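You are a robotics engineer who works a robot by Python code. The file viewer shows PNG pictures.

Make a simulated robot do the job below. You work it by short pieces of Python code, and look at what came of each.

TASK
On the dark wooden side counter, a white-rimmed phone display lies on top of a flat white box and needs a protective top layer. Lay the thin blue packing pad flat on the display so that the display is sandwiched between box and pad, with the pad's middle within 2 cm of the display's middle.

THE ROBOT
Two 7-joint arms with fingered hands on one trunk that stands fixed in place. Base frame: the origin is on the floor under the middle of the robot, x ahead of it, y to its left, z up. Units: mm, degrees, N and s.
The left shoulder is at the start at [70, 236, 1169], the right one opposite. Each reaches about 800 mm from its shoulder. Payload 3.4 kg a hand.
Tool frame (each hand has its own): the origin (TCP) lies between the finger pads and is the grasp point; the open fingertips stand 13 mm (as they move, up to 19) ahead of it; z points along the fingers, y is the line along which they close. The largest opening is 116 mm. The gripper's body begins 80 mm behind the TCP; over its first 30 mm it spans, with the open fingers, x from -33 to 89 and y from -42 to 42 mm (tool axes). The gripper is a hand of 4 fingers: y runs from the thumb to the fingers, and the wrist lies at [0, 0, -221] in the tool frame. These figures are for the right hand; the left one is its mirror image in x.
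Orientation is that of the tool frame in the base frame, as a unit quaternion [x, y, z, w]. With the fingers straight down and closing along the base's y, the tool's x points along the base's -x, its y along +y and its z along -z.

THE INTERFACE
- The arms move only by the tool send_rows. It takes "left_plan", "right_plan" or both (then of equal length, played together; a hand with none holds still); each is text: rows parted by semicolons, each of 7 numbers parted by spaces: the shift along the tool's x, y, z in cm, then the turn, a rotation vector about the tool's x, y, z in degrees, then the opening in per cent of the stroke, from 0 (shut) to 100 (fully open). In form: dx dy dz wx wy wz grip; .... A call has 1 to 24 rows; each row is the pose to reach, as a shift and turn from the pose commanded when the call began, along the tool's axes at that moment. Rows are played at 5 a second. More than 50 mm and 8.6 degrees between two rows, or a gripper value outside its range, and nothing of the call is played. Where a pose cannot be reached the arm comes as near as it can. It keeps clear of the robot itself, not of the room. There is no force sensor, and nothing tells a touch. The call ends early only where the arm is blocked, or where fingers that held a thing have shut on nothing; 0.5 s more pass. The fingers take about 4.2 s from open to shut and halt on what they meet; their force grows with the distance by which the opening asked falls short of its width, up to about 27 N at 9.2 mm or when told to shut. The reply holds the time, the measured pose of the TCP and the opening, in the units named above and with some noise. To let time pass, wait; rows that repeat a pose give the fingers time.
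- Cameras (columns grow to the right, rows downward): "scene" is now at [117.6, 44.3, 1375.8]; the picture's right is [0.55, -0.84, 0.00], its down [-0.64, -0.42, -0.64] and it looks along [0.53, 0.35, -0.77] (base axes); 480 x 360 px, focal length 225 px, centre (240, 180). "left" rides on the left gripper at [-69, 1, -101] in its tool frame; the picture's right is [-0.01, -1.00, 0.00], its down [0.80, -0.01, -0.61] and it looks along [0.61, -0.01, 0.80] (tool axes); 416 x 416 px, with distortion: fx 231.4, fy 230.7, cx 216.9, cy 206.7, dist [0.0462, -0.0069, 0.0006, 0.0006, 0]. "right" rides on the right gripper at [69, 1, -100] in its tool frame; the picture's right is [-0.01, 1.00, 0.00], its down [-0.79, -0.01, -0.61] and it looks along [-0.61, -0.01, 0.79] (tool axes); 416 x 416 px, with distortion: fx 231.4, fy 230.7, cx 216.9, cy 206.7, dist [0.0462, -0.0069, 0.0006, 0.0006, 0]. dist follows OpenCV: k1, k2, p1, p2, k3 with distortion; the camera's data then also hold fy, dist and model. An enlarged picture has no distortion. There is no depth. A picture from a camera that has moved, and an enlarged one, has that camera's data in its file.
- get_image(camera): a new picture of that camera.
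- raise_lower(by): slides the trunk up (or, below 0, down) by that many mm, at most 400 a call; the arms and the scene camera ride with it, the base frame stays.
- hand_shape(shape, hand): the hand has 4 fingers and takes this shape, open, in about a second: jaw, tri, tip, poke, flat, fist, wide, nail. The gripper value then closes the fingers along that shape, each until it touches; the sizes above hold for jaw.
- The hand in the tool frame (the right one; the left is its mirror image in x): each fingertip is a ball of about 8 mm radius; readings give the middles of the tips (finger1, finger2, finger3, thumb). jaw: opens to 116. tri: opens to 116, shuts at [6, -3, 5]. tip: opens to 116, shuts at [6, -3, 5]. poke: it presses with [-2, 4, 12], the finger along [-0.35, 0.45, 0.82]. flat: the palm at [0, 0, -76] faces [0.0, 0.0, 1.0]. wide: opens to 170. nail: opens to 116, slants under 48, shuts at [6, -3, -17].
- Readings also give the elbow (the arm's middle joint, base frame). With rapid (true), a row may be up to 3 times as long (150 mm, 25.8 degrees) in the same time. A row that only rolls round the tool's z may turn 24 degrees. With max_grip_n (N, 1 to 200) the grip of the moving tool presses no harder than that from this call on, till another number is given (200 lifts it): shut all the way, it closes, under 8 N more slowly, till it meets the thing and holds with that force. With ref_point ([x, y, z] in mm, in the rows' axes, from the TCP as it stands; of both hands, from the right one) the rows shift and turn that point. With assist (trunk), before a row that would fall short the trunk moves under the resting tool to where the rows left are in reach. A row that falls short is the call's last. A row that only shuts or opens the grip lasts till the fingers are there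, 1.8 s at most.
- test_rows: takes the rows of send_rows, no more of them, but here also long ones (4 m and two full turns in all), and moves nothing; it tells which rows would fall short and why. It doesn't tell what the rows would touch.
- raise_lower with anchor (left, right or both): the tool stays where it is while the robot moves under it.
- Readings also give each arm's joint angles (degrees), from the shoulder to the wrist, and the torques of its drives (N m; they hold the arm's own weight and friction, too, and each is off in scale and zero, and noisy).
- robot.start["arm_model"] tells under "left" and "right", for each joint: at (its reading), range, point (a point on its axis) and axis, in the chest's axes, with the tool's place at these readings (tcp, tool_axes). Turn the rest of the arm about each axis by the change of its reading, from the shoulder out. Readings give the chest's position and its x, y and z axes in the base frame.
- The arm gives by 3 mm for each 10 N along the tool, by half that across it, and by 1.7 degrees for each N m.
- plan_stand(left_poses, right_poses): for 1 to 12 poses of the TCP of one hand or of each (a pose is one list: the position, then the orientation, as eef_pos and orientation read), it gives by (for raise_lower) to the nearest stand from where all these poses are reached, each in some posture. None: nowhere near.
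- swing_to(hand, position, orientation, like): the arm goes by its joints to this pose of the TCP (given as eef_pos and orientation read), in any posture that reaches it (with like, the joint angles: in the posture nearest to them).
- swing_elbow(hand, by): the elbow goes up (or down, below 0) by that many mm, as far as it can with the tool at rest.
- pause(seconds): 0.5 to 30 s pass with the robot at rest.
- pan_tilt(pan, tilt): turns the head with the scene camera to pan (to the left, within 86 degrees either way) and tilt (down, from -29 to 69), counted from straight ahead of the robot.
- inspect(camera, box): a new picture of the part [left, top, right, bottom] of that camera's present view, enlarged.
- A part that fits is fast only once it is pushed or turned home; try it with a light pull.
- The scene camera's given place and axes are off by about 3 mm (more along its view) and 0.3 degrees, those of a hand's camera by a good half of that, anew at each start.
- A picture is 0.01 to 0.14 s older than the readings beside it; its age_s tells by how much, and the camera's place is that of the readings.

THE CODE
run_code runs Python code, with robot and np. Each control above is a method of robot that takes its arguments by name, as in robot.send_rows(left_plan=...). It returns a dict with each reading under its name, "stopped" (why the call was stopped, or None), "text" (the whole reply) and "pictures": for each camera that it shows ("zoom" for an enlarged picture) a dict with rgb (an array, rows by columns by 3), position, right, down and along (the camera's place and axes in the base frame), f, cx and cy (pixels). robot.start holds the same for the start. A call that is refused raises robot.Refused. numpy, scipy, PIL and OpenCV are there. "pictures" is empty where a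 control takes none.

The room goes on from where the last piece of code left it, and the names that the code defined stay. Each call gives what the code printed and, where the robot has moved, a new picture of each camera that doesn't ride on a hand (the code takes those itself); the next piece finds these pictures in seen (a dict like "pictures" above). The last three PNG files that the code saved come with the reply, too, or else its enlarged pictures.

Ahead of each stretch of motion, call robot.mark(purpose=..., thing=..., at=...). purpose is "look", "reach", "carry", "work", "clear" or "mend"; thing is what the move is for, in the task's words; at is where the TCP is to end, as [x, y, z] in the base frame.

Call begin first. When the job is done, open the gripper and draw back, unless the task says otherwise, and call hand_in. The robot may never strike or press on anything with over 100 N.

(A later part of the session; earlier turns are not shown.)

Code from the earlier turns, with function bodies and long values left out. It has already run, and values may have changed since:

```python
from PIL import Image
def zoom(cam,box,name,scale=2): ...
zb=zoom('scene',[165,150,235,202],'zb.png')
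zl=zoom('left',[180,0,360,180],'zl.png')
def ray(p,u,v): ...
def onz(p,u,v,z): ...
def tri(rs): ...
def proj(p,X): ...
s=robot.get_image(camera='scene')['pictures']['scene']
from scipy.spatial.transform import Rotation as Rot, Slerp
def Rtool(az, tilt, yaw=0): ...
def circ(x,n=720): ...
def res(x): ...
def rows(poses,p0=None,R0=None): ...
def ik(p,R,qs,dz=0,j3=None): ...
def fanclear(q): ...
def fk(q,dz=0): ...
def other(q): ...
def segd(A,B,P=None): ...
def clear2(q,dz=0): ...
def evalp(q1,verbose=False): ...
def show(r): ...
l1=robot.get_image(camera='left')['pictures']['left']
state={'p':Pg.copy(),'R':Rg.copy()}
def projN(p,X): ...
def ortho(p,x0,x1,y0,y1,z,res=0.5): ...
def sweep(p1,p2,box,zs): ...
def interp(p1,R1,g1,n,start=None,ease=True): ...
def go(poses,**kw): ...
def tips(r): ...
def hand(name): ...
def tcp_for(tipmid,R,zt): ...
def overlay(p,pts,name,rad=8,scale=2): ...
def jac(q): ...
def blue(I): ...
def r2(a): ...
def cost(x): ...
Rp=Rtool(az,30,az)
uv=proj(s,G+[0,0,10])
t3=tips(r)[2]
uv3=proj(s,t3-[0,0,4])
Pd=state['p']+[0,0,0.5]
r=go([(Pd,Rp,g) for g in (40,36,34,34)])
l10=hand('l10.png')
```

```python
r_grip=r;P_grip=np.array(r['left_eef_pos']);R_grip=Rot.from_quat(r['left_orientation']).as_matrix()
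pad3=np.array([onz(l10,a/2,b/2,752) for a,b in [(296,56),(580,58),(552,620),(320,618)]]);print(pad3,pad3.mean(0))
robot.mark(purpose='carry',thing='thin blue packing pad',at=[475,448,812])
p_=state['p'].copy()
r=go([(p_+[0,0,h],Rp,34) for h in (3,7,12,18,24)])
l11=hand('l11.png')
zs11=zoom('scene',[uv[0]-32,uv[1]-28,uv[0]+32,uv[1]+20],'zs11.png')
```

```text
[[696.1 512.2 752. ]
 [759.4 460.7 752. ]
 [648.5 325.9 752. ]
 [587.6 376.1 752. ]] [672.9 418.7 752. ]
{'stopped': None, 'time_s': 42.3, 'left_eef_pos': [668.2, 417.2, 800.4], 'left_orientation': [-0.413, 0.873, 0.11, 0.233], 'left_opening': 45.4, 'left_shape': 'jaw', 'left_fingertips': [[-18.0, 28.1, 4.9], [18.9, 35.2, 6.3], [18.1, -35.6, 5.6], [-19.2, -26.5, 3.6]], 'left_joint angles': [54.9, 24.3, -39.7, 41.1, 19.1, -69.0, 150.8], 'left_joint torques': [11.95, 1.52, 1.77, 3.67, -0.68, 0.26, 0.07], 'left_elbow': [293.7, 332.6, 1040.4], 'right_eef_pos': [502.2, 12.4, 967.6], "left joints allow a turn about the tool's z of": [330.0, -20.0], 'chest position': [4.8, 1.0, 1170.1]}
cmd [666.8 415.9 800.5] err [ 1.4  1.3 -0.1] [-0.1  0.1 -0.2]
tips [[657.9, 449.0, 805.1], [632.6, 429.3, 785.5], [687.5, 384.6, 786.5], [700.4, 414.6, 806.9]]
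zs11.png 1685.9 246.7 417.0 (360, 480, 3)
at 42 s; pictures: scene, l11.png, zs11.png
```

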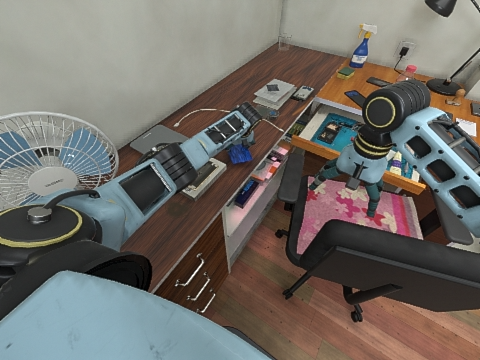

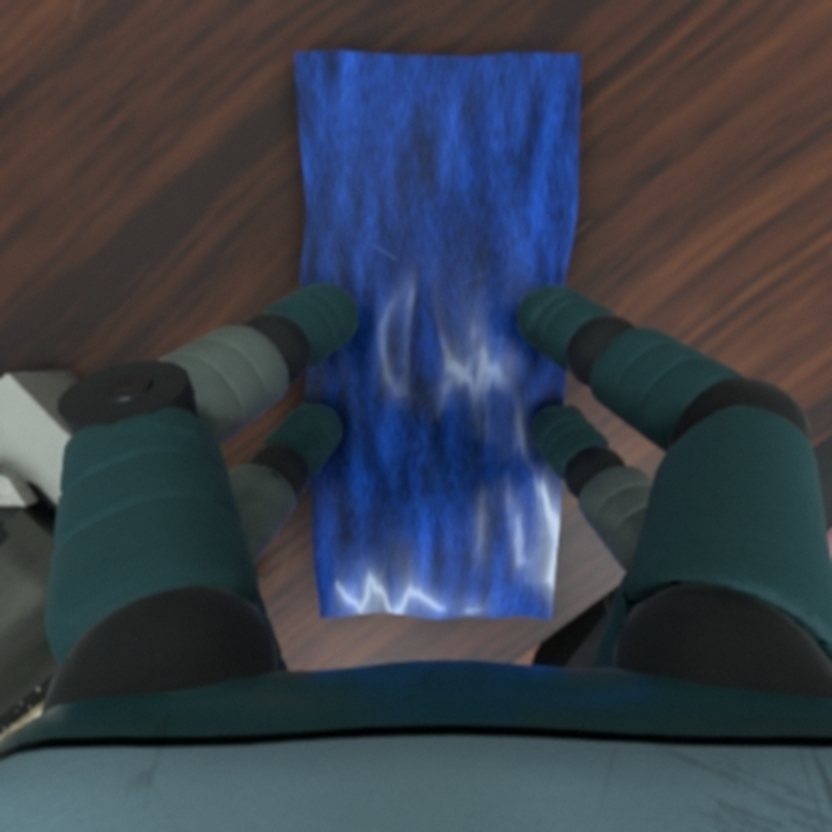

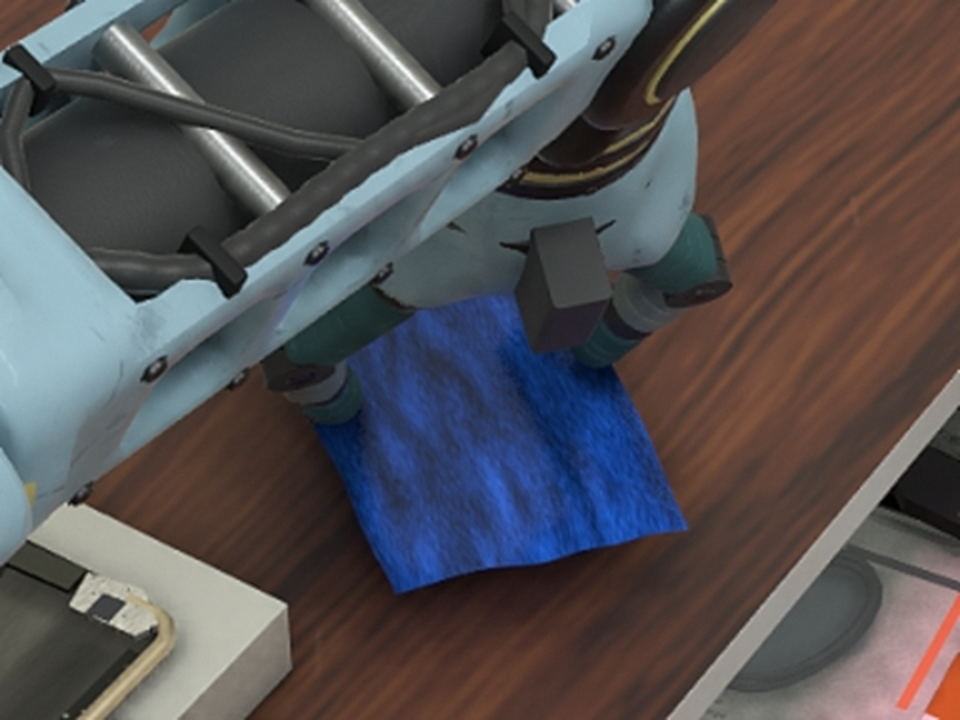

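```python
def minnorm(q,p1,R1,n=30):
    q=np.array(q,float);p0,R0,_=fk(q);sl=Slerp([0,1],Rot.from_matrix([R0,R1]));Q=[]
    for t in np.linspace(0,1,n+1)[1:]:
        pt=p0+(p1-p0)*t;Rt=sl(t).as_matrix()
        for _ in range(2):
            p,R,_p=fk(q);e=np.r_[(pt-p)/1000,Rot.from_matrix(Rt@R.T).as_rotvec()]
            q=q+np.degrees(np.linalg.pinv(jac(q))@e)
        Q.append(q)
    return Q
for qa,qb in [([49.9,29.9,-39.8,67.1,32,-85.7,143],[58.7,17.6,-41.9,34.3,22.3,-69.8,149.8]),([61.3,13.9,-41.8,23.9,21.9,-64.1,147.8],[56.0,22.4,-41.0,36.9,18.8,-66.7,151.4]),([55.8,21.5,-40.8,34.0,18.6,-64.1,150.8],r['left_joint angles'])]:
    print(minnorm(qa,*fk(qb)[:2])[-1],qb)
qn=np.array(r['left_joint angles'])
Pt=np.array([474.4,449.8,812.]);Rt=Rtool(0,30,0)
for j3 in (-40,-25,-10,0,10):
    qs,e=ik(*fk(qn)[:2],qn,j3=j3)
    Q=minnorm(qs,state['p']+[-10,0,45],Rp,6);Q+=minnorm(Q[-1],Pt+[0,0,30],Rt,12);Q+=minnorm(Q[-1],Pt,Rt,3)
    print('j3',j3,'elbow now',fk(qs)[2][3])
    for q in Q[5::3]:print('   ',fk(q)[0].round(),q.round(),fk(q)[2][3].round(),clear2(q).round())
```

```text
[ 58.9  17.8 -42.7  34.3  23.  -69.7 150. ] [58.7, 17.6, -41.9, 34.3, 22.3, -69.8, 149.8]
[ 56.3  22.7 -42.1  36.9  19.7 -66.6 151.7] [56.0, 22.4, -41.0, 36.9, 18.8, -66.7, 151.4]
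[ 55.   24.4 -40.1  41.1  19.4 -69.  150.9] [54.9, 24.3, -39.7, 41.1, 19.1, -69.0, 150.8]
j3 -40 elbow now [ 293.4  331.3 1039.4]
    [657. 416. 846.] [ 54.  29. -39.  54.  21. -78. 151.] [ 283.  354. 1040.] [100. 110. 140. 302. 297.]
    [611. 424. 845.] [ 40.  43. -35.  77.  29. -78. 144.] [ 224.  410. 1023.] [ 43.  51.  70. 236. 256.]
    [566. 433. 844.] [ 28.  56. -30.  92.  39. -71. 136.] [ 169.  455. 1036.] [ 11.  11.  14. 171. 219.]
    [520. 441. 843.] [ 14.  71. -25. 102.  52. -59. 128.] [ 119.  490. 1078.] [ -6. -18. -17. 109. 185.]
    [474. 450. 842.] [ -2.  93. -24. 108.  69. -36. 119.] [  97.  509. 1169.] [ 13. -24. -24.  51. 157.]
    [474. 450. 812.] [ -2.  86. -24. 105.  64. -37. 117.] [  95.  507. 1136.] [  0. -28. -30.  52. 170.]
j3 -25 elbow now [ 292.1  316.3 1027.6]
    [657. 416. 846.] [ 50.  23. -24.  54.   9. -80. 145.] [ 282.  333. 1023.] [120. 130. 154. 302. 297.]
    [611. 424. 845.] [ 34.  34. -19.  77.  18. -81. 135.] [223. 380. 992.] [ 74.  81.  92. 236. 256.]
    [566. 433. 844.] [ 20.  44. -12.  92.  29. -78. 126.] [166. 420. 989.] [ 46.  41.  41. 171. 219.]
    [520. 441. 843.] [  4.  53.  -3. 102.  42. -71. 115.] [ 111.  453. 1005.] [ 30.   9.   9. 109. 185.]
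    [474. 450. 842.] [-16.  59.  12. 108.  55. -64. 100.] [  60.  472. 1030.] [ 31.  -2.  -9.  51. 157.]
    [474. 450. 812.] [-15.  57.   8. 105.  52. -60.  99.] [  60.  466. 1020.] [ 36.   2.  -5.  51. 170.]
j3 -10 elbow now [ 292.7  298.  1019.4]
    [657. 416. 846.] [ 47.  16.  -9.  53.  -4. -80. 138.] [ 284.  307. 1011.] [146. 156. 174. 302. 297.]
    [611. 424. 845.] [ 32.  23.  -4.  77.   5. -83. 125.] [227. 339. 968.] [115. 120. 125. 236. 256.]
    [566. 433. 844.] [ 18.  29.   2.  92.  17. -83. 113.] [173. 368. 951.] [ 96.  84.  84. 171. 219.]
    [520. 441. 843.] [  6.  34.  10. 102.  29. -81. 101.] [120. 393. 949.] [ 87.  55.  51. 109. 185.]
    [474. 450. 842.] [ -7.  37.  20. 108.  42. -79.  86.] [ 72. 409. 956.] [ 87.  42.  21.  51. 157.]
    [474. 450. 812.] [ -8.  36.  18. 105.  41. -75.  84.] [ 67. 402. 950.] [ 96.  49.  26.  51. 170.]
j3 0 elbow now [ 294.1  284.6 1016.6]
    [657. 416. 846.] [ 47.  11.   1.  53. -13. -79. 133.] [ 286.  288. 1007.] [165. 175. 190. 302. 297.]
    [611. 424. 845.] [ 32.  15.   5.  77.  -4. -84. 118.] [233. 308. 959.] [147. 148. 149. 236. 256.]
    [566. 433. 844.] [ 19.  19.  10.  92.   8. -85. 104.] [183. 330. 936.] [134. 115. 114. 171. 219.]
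    [520. 441. 843.] [  9.  23.  17. 102.  21. -86.  91.] [135. 350. 927.] [126.  88.  76. 109. 185.]
    [474. 450. 842.] [ -1.  26.  25. 108.  34. -86.  77.] [ 91. 366. 928.] [124.  71.  36.  51. 157.]
    [474. 450. 812.] [ -3.  24.  24. 105.  33. -81.  75.] [ 84. 359. 923.] [133.  80.  40.  51. 170.]
j3 10 elbow now [ 296.5  270.8 1016.2]
    [657. 416. 846.] [ 48.   6.  10.  53. -23. -78. 129.] [ 290.  268. 1006.] [185. 195. 206. 302. 297.]
    [611. 424. 845.] [ 33.   7.  14.  77. -13. -83. 111.] [241. 276. 957.] [179. 175. 175. 236. 256.]
    [566. 433. 844.] [ 22.  10.  18.  92.  -1. -86.  96.] [196. 290. 930.] [172. 147. 139. 171. 219.]
    [520. 441. 843.] [ 12.  13.  23. 102.  12. -89.  82.] [153. 307. 917.] [165. 121.  95. 109. 185.]
    [474. 450. 842.] [  4.  16.  30. 108.  25. -91.  68.] [115. 323. 912.] [159. 101.  48.  51. 157.]
    [474. 450. 812.] [  2.  14.  30. 105.  25. -86.  66.] [107. 316. 909.] [168. 109.  52.  51. 170.]
at 42 s; pictures: none, as the robot has not moved
```

```python
r=robot.swing_elbow(hand='left',by=-40);show(r);print(r['text'][:200])
qn=np.array(r['left_joint angles'])
Q=minnorm(qn,state['p']+[-10,0,45],Rp,6);Q+=minnorm(Q[-1],Pt+[0,0,25],Rt,12);Q+=minnorm(Q[-1],Pt,Rt,3)
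for q in Q[5::3]:print('   ',fk(q)[0].round(),q.round(),fk(q)[2][3].round(),clear2(q).round())
l12=hand('l12.png')
# height of the display's parts from the two scene views
print(tri([ray(zb,678/2,204/2),ray(l1,255/2,323/2)]),tri([ray(zb,322/2,502/2),ray(zl,284/2,23/2)]))
```

```text
{'stopped': None, 'time_s': 43.6, 'left_eef_pos': [668.1, 417.0, 800.7], 'left_orientation': [-0.415, 0.873, 0.11, 0.231], 'left_opening': 45.4, 'left_shape': 'jaw', 'left_fingertips': [[-18.0, 28.1, 4.9], [18.9, 35.2, 6.3], [18.1, -35.6, 5.6], [-19.2, -26.5, 3.6]], 'left_joint angles': [49.5, 9.3, 3.2, 41.7, -16.9, -69.7, 135.1], 'left_joint torques': [11.24, 1.16, 0.29, 6.15, -0.48, 0.32, 0.06], 'left_elbow': [292.1, 279.9, 1017.1], 'right_eef_pos': [502.2, 12.1, 967.5], 'chest position': [4.8, 1.1, 1168.8]}
time_s: 43.6
left_eef_pos: [668.1, 417.0, 800.7]
left_orientation: [-0.415, 0.873, 0.11, 0.231]
left_opening: 45.4
left_shape: jaw
left_fingertips: [[-18.0, 28.1, 4.9], [18.9, 35.2, 6.3], [18.1, -35.6
    [657. 416. 846.] [ 47.   9.   4.  53. -16. -79. 132.] [ 287.  282. 1006.] [171. 181. 195. 302. 297.]
    [611. 424. 843.] [ 32.  13.   7.  77.  -6. -83. 116.] [235. 298. 958.] [157. 156. 157. 236. 256.]
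    [566. 433. 841.] [ 20.  16.  12.  92.   5. -85. 102.] [186. 318. 933.] [146. 125. 122. 171. 219.]
    [520. 441. 839.] [  9.  20.  19. 101.  18. -86.  88.] [139. 337. 922.] [138.  99.  82. 109. 187.]
    [474. 450. 837.] [ -0.  23.  26. 107.  31. -87.  74.] [ 95. 353. 921.] [136.  82.  41.  51. 159.]
    [474. 450. 812.] [ -2.  21.  26. 105.  31. -83.  73.] [ 90. 347. 918.] [143.  89.  44.  51. 170.]
(array([541.8, 433.1, 779.6]), [np.float64(0.8897220192246412), np.float64(0.889722019224697)]) (array([413.5, 443.7, 780.3]), [np.float64(0.08429236685230751), np.float64(0.08429236685240939)])
at 44 s; pictures: scene, l12.png
```

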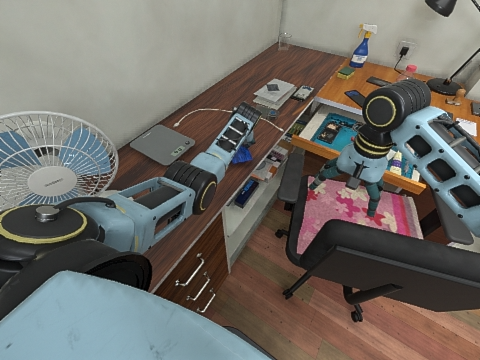

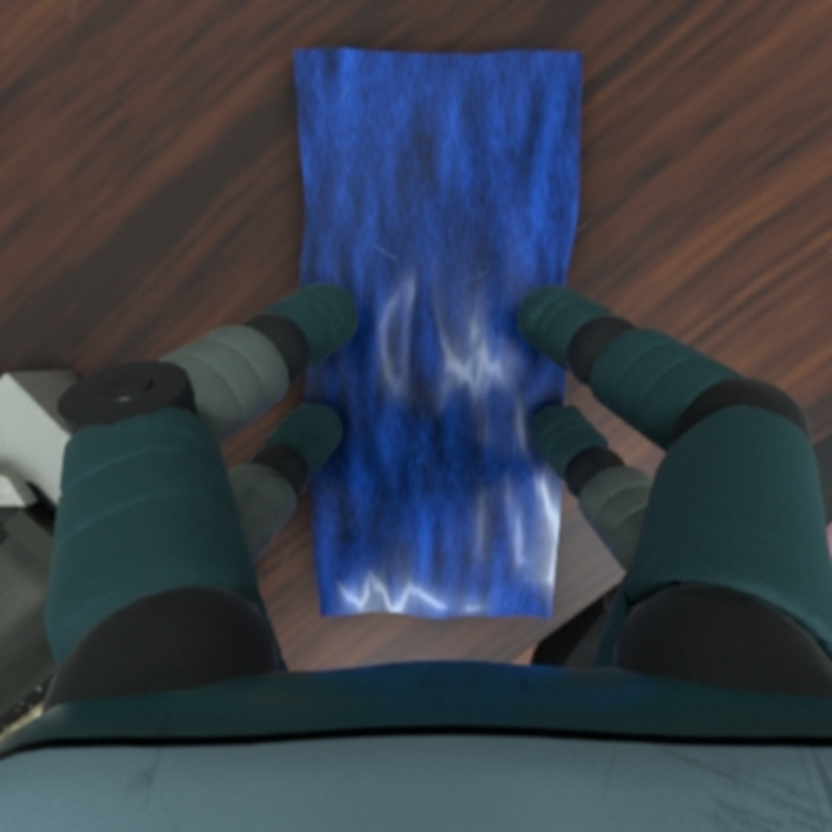

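```python
p_=state['p'].copy();Ph=np.array([475,450,834.])
sl=Slerp([0,1],Rot.from_matrix([Rp,Rt]));ss=lambda t:(lambda t:3*t*t-2*t**3)(np.clip(t,0,1))
path=[]
for i in range(1,21):
    t=ss((i-2)/18);p=p_+(Ph-p_)*t
    p[2]=p_[2]+(846-p_[2])*ss(i/6)+(Ph[2]-846)*ss((i-13)/7)
    path.append((p,sl(t).as_matrix(),34))
tr=robot.test_rows(left_plan=rows(path));print(tr['text'])
if 'every row' in tr['text']:
    robot.mark(purpose='carry',thing='thin blue packing pad',at=[475,450,811])
    r=go(path)
    print(clear2(np.array(r['left_joint angles'])))
    l13=hand('l13.png')
    zs13=zoom('scene',[160,140,240,200],'zs13.png')
```

```text
every row is in reach
left fingertips at the last pose, as now bent (base frame): [[494.0, 478.0, 839.0], [461.0, 486.0, 819.0], [461.0, 414.0, 819.0], [493.0, 423.0, 840.0]]
{'stopped': None, 'time_s': 48.0, 'left_eef_pos': [474.8, 450.6, 834.5], 'left_orientation': [-0.002, 0.966, 0.001, 0.26], 'left_opening': 45.4, 'left_shape': 'jaw', 'left_fingertips': [[-18.0, 28.1, 4.9], [18.9, 35.2, 6.3], [18.1, -35.6, 5.6], [-19.2, -26.5, 3.6]], 'left_joint angles': [0.6, 19.9, 27.5, 108.1, 29.3, -87.9, 72.2], 'left_joint torques': [4.49, 3.9, 1.42, 5.36, -0.01, 0.33, 0.04], 'left_elbow': [98.4, 342.5, 914.7], 'right_eef_pos': [502.1, 12.4, 967.5], "left joints allow a turn about the tool's z of": [360.0, -140.0], 'chest position': [1.6, 0.8, 1167.3]}
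cmd [475. 450. 834.] err [-0.2  0.6  0.5] [ 0.1 -0.1  0.3]
tips [[492.7, 478.8, 839.3], [461.5, 485.8, 819.6], [462.1, 415.0, 820.5], [493.3, 424.2, 841.0]]
[146.3  90.9  45.   51.  156.9]
zs13.png 1348.7 480.0 240.0 (360, 480, 3)
at 48 s; pictures: scene, l13.png, zs13.png
```

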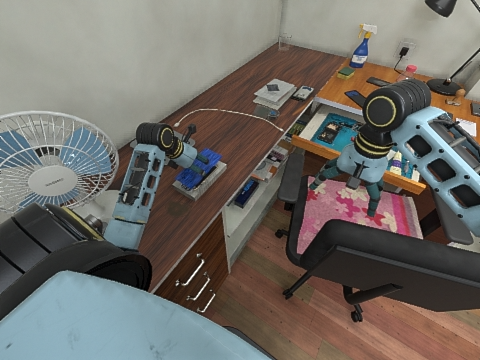

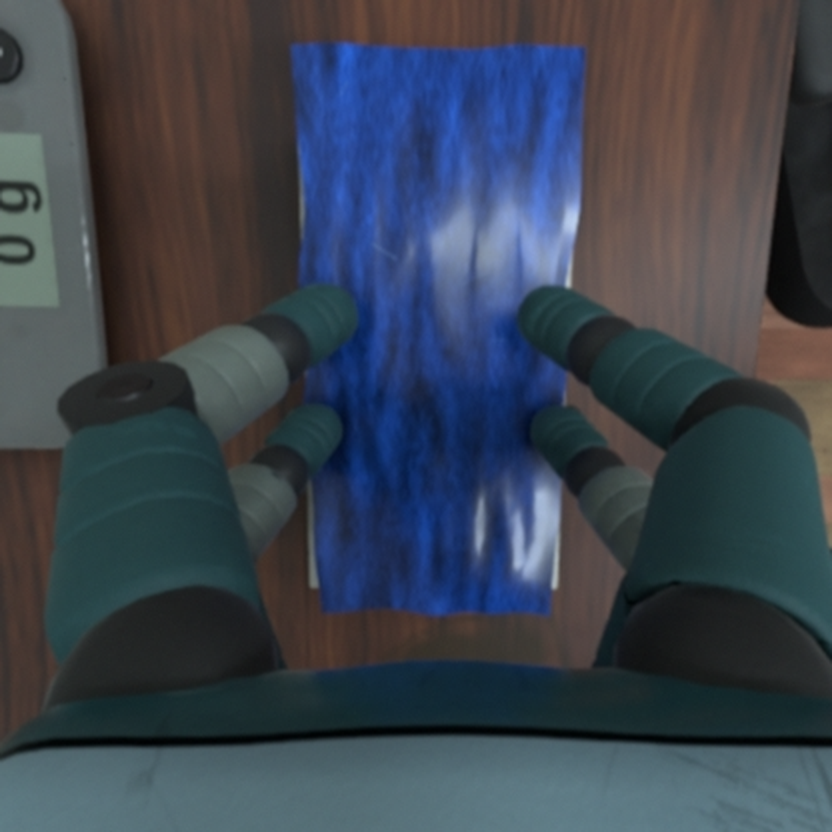

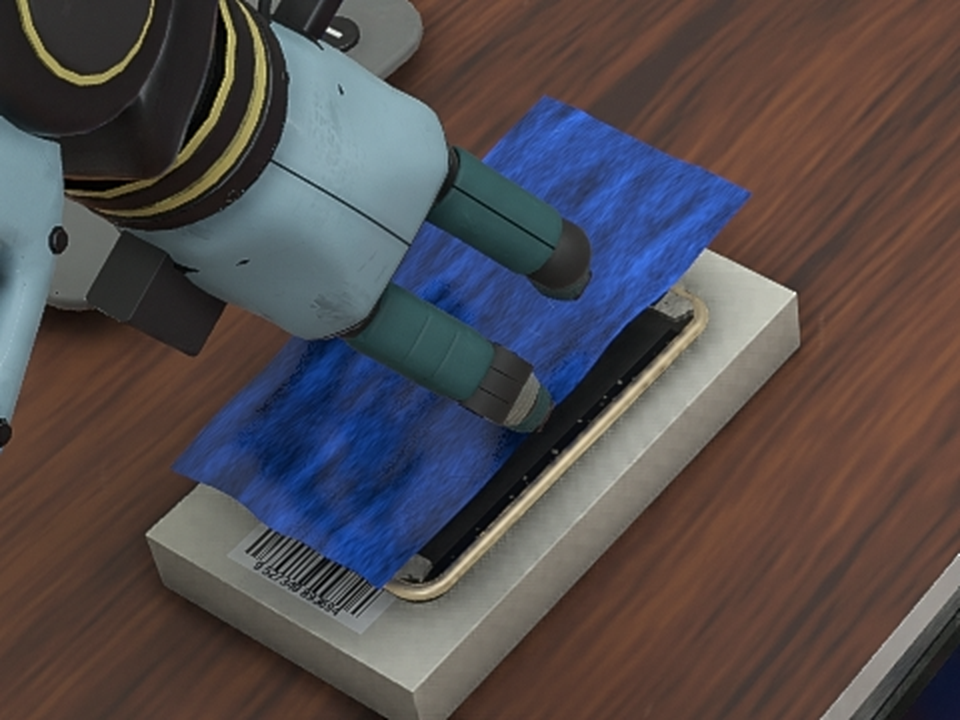

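```python
pc=np.array([tri([ray(l13,a[0]/2,a[1]/2),ray(zs13,b[0]/2,b[1]/2)])[0] for a,b in zip([(292,44),(586,47),(549,614),(323,611)],[(545,95),(751,193),(381,590),(172,468)])]);print(pc,pc.mean(0))
print([tri([ray(l13,a[0]/2,a[1]/2),ray(zs13,b[0]/2,b[1]/2)])[0] for a,b in [((310,588),(146,535)),((558,589),(413,692))]])
dc=np.array([onz(zb,u_/2,v_/2,780.5) for u_,v_ in [(198,422),(425,555),(750,212),(540,105)]]);print(dc,dc.mean(0))
```

```text
[[568.5 489.2 813.1]
 [566.  408.7 816.8]
 [396.9 408.5 807.9]
 [397.6 484.8 807.9]] [482.2 447.8 811.4]
[array([390.1, 497. , 778. ]), array([390. , 397.2, 778.1])]
[[415.7 486.6 780.5]
 [414.6 411.8 780.5]
 [549.4 413.7 780.5]
 [550.4 485.8 780.5]] [482.5 449.5 780.5]
at 48 s; pictures: none, as the robot has not moved
```

```python
Rl=Rtool(0,27.7,0);gp=np.array([26,0,17.])
Pl=state['p']+Rt@gp-Rl@gp+[0,0.5,-25.5]
robot.mark(purpose='carry',thing='thin blue packing pad',at=Pl.round().tolist())
r=go(interp(Pl,Rl,34,7))
l14=hand('l14.png')
zs14=zoom('scene',[160,145,240,205],'zs14.png')
```

```text
{'stopped': None, 'time_s': 50.0, 'left_eef_pos': [475.8, 450.3, 808.5], 'left_orientation': [-0.002, 0.971, -0.002, 0.238], 'left_opening': 45.4, 'left_shape': 'jaw', 'left_fingertips': [[-18.0, 28.1, 4.9], [18.9, 35.2, 6.3], [18.1, -35.6, 5.6], [-19.2, -26.5, 3.6]], 'left_joint angles': [1.3, 19.8, 25.8, 103.3, 28.0, -86.2, 71.6], 'left_joint torques': [5.15, 4.78, 1.11, 4.93, 0.13, 0.29, 0.1], 'left_elbow': [101.5, 340.8, 918.7], 'right_eef_pos': [502.1, 12.4, 967.5], "left joints allow a turn about the tool's z of": [280.0, -140.0], 'chest position': [1.6, 0.8, 1167.4]}
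cmd [476.1 450.5 807.9] err [-0.3 -0.2  0.6] [-0.3  0.2  0.2]
tips [[493.9, 478.5, 812.3], [461.9, 485.4, 794.0], [462.4, 414.6, 795.3], [494.6, 423.9, 814.3]]
zs14.png 1348.7 480.0 210.0 (360, 480, 3)
at 50 s; pictures: scene, l14.png, zs14.png
```

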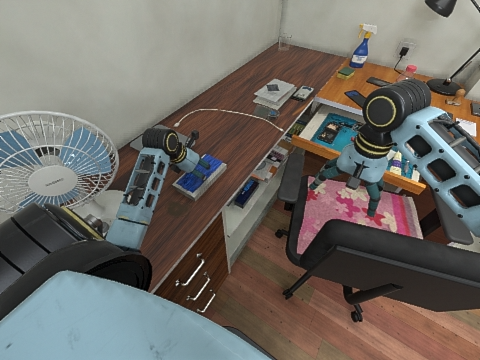

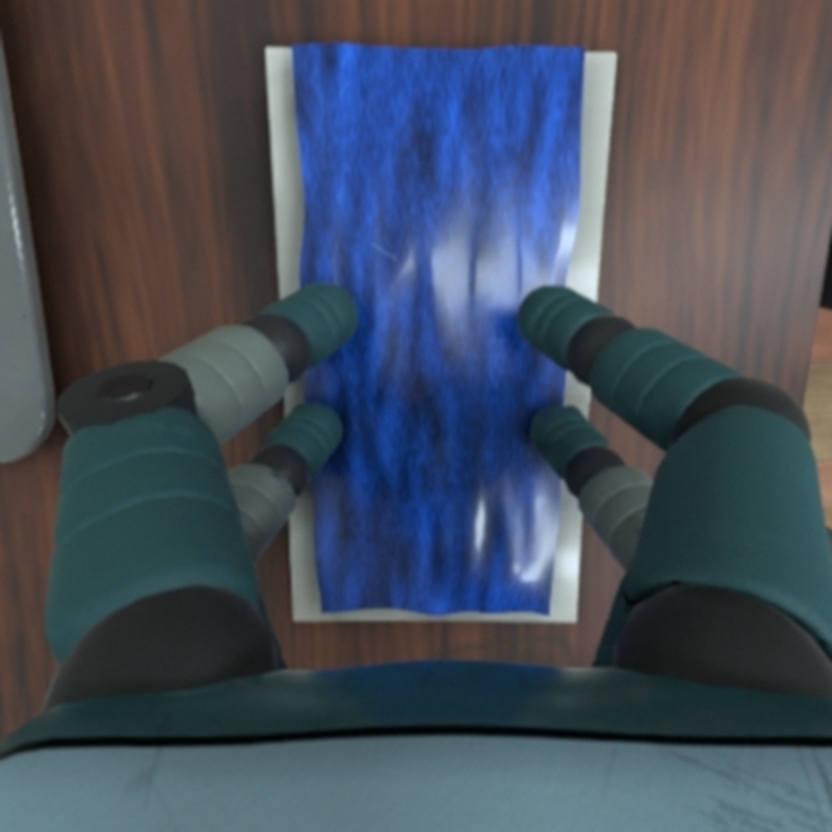

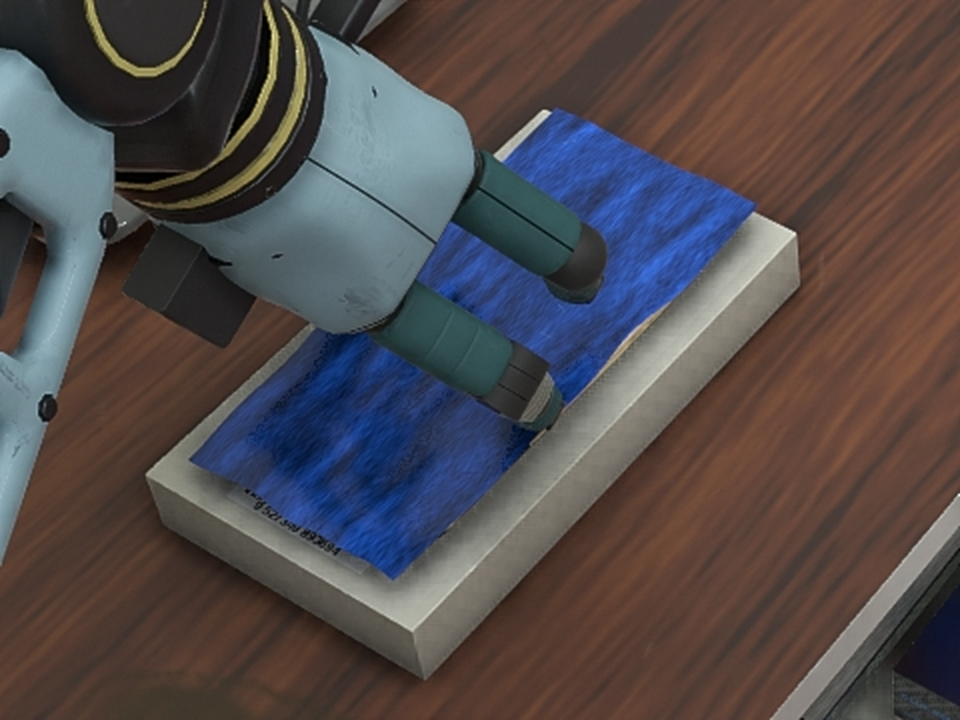

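```python
pc=np.array([tri([ray(l14,a[0]/2,a[1]/2),ray(zs14,b[0]/2,b[1]/2)])[0] for a,b in zip([(292,44),(586,47),(549,614),(323,611)],[(555,108),(756,206),(393,581),(189,460)])]);print(pc,pc.mean(0))
bc=np.array([tri([ray(l14,a[0]/2,a[1]/2),ray(zs14,b[0]/2,b[1]/2)])[0] for a,b in zip([(265,46),(617,52),(577,623),(293,620)],[(543,110),(797,233),(413,631),(146,475)])]);print(bc,bc.mean(0))
dzz=float(np.clip(pc[:,2].mean()-bc[:,2].mean()-7,0,2.5));print(dzz)
p_=state['p']-[0,0,dzz]
Pe=np.array([490,415,915.])
robot.mark(purpose='clear',thing='thin blue packing pad',at=Pe.tolist())
path=[(p_,Rl,g) for g in (36,41,46,51,56,61,66)]
mid=(p_+[0,0,6],Rl,71);path.append(mid)
for i in range(1,9):
    t=i/8;p=mid[0]+(Pe-mid[0])*np.array([ss((i-2)/6),ss((i-2)/6),0.5*t+0.5*ss(t)])
    path.append((p,Rl,min(100,71+5*i)))
q=np.array(r['left_joint angles']);q=minnorm(q,Pe,Rl,6)[-1];print(q,clear2(q))
r=go(path)
l15=hand('l15.png')
zs15=zoom('scene',[160,145,240,205],'zs15.png')
```

```text
[[569.1 491.  780.4]
 [567.3 410.6 783.4]
 [397.3 410.4 783.2]
 [398.2 486.8 783.3]] [483.  449.7 782.6]
[[574.2 501.8 769.7]
 [571.2 398.8 774.4]
 [390.2 398.6 777.2]
 [390.7 498.6 776.6]] [481.6 449.5 774.5]
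1.110556406244882
[  12.    23.1   21.5  112.6   27.7 -103.7   80.5] [119.5  81.7  71.4 105.7 155.8]
{'stopped': None, 'time_s': 54.6, 'left_eef_pos': [488.6, 414.4, 916.4], 'left_orientation': [-0.002, 0.971, -0.002, 0.238], 'left_opening': 114.6, 'left_shape': 'jaw', 'left_fingertips': [[-19.7, 65.9, 3.6], [19.2, 65.5, 4.4], [19.9, -66.0, 4.1], [-19.0, -65.7, 5.5]], 'left_joint angles': [12.1, 22.8, 21.7, 113.5, 27.5, -104.5, 80.9], 'left_joint torques': [6.53, 4.24, 1.63, 4.4, 0.08, 0.34, 0.0], 'left_elbow': [147.3, 352.2, 932.5], 'right_eef_pos': [502.1, 12.5, 967.5], "left joints allow a turn about the tool's z of": [290.0, -130.0], 'chest position': [1.8, 0.7, 1167.3]}
cmd [490. 415. 915.] err [-1.4 -0.6  1.4] [-0.3  0.2  0.2]
tips [[507.5, 480.4, 922.0], [473.4, 479.8, 903.3], [473.0, 348.3, 903.9], [508.2, 348.8, 920.6]]
zs15.png 1348.7 480.0 210.0 (360, 480, 3)
at 55 s; pictures: scene, l15.png, zs15.png
```

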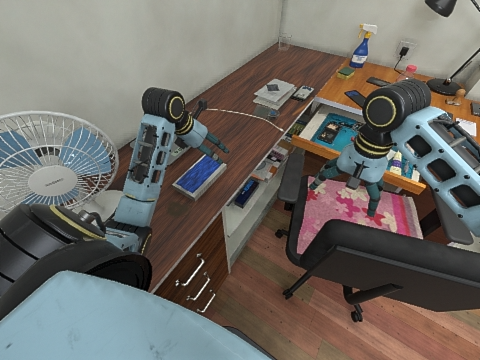

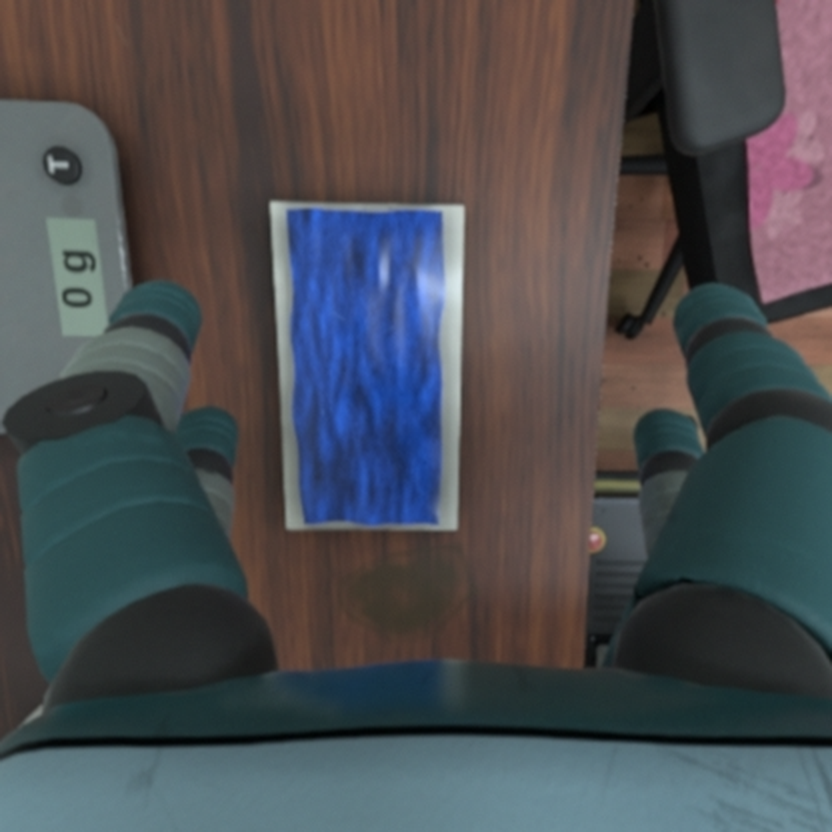

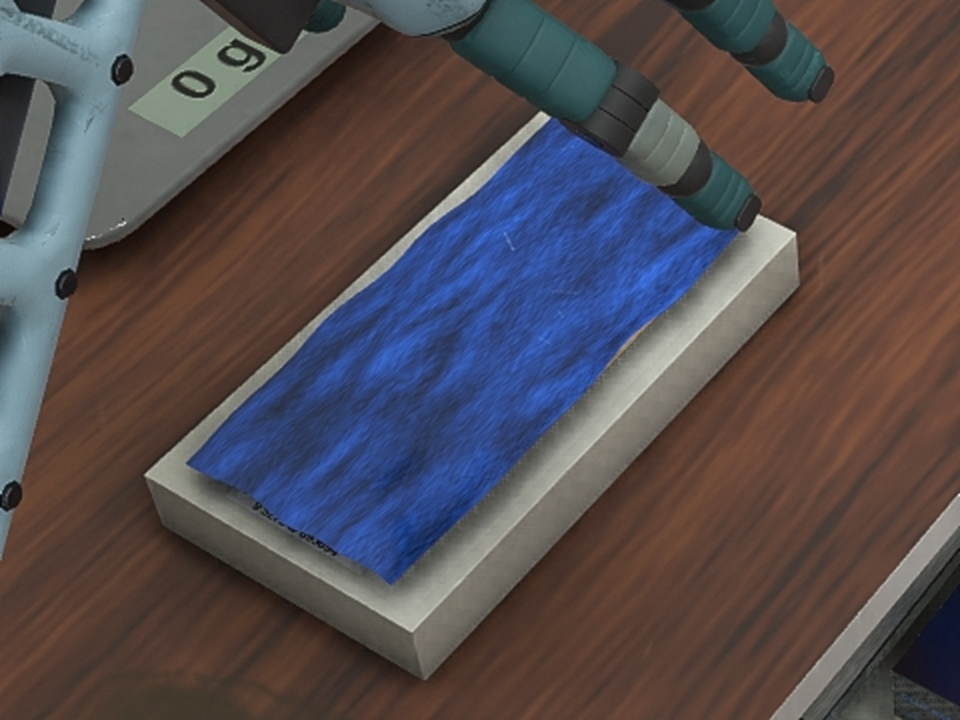

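```python
pc=np.array([onz(l15,a/2,b/2,783) for a,b in [(286,209),(443,211),(438,524),(303,523)]])
bc=np.array([onz(l15,a/2,b/2,776) for a,b in [(270,200),(464,205),(458,529),(286,529)]])
print(pc.mean(0),bc.mean(0),dc.mean(0),np.linalg.norm((pc.mean(0)-dc.mean(0))[:2]))
e=robot.get_image(camera='scene')['pictures']['scene']
Image.fromarray(np.hstack([s['rgb'],e['rgb']])).resize((1920,720),Image.LANCZOS).save('cmp.png')
```

```text
[480.5 448.7 783. ] [479.9 448.4 776. ] [482.5 449.5 780.5] 2.2021822456414175
at 55 s; pictures: cmp.png
```

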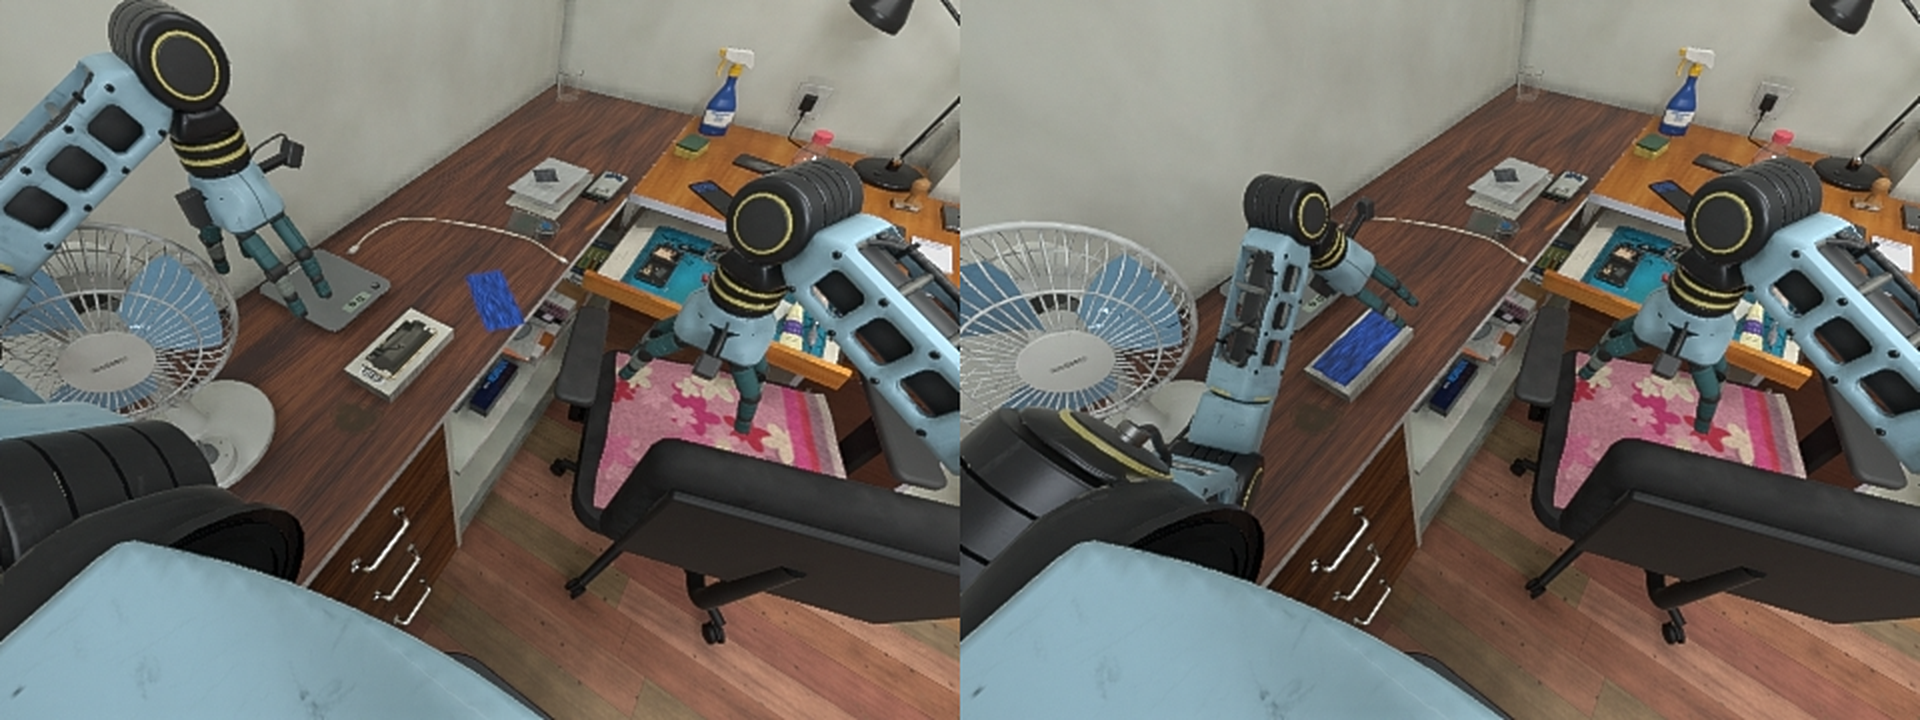

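Request:
hand_in()

```text
Handed in.
```

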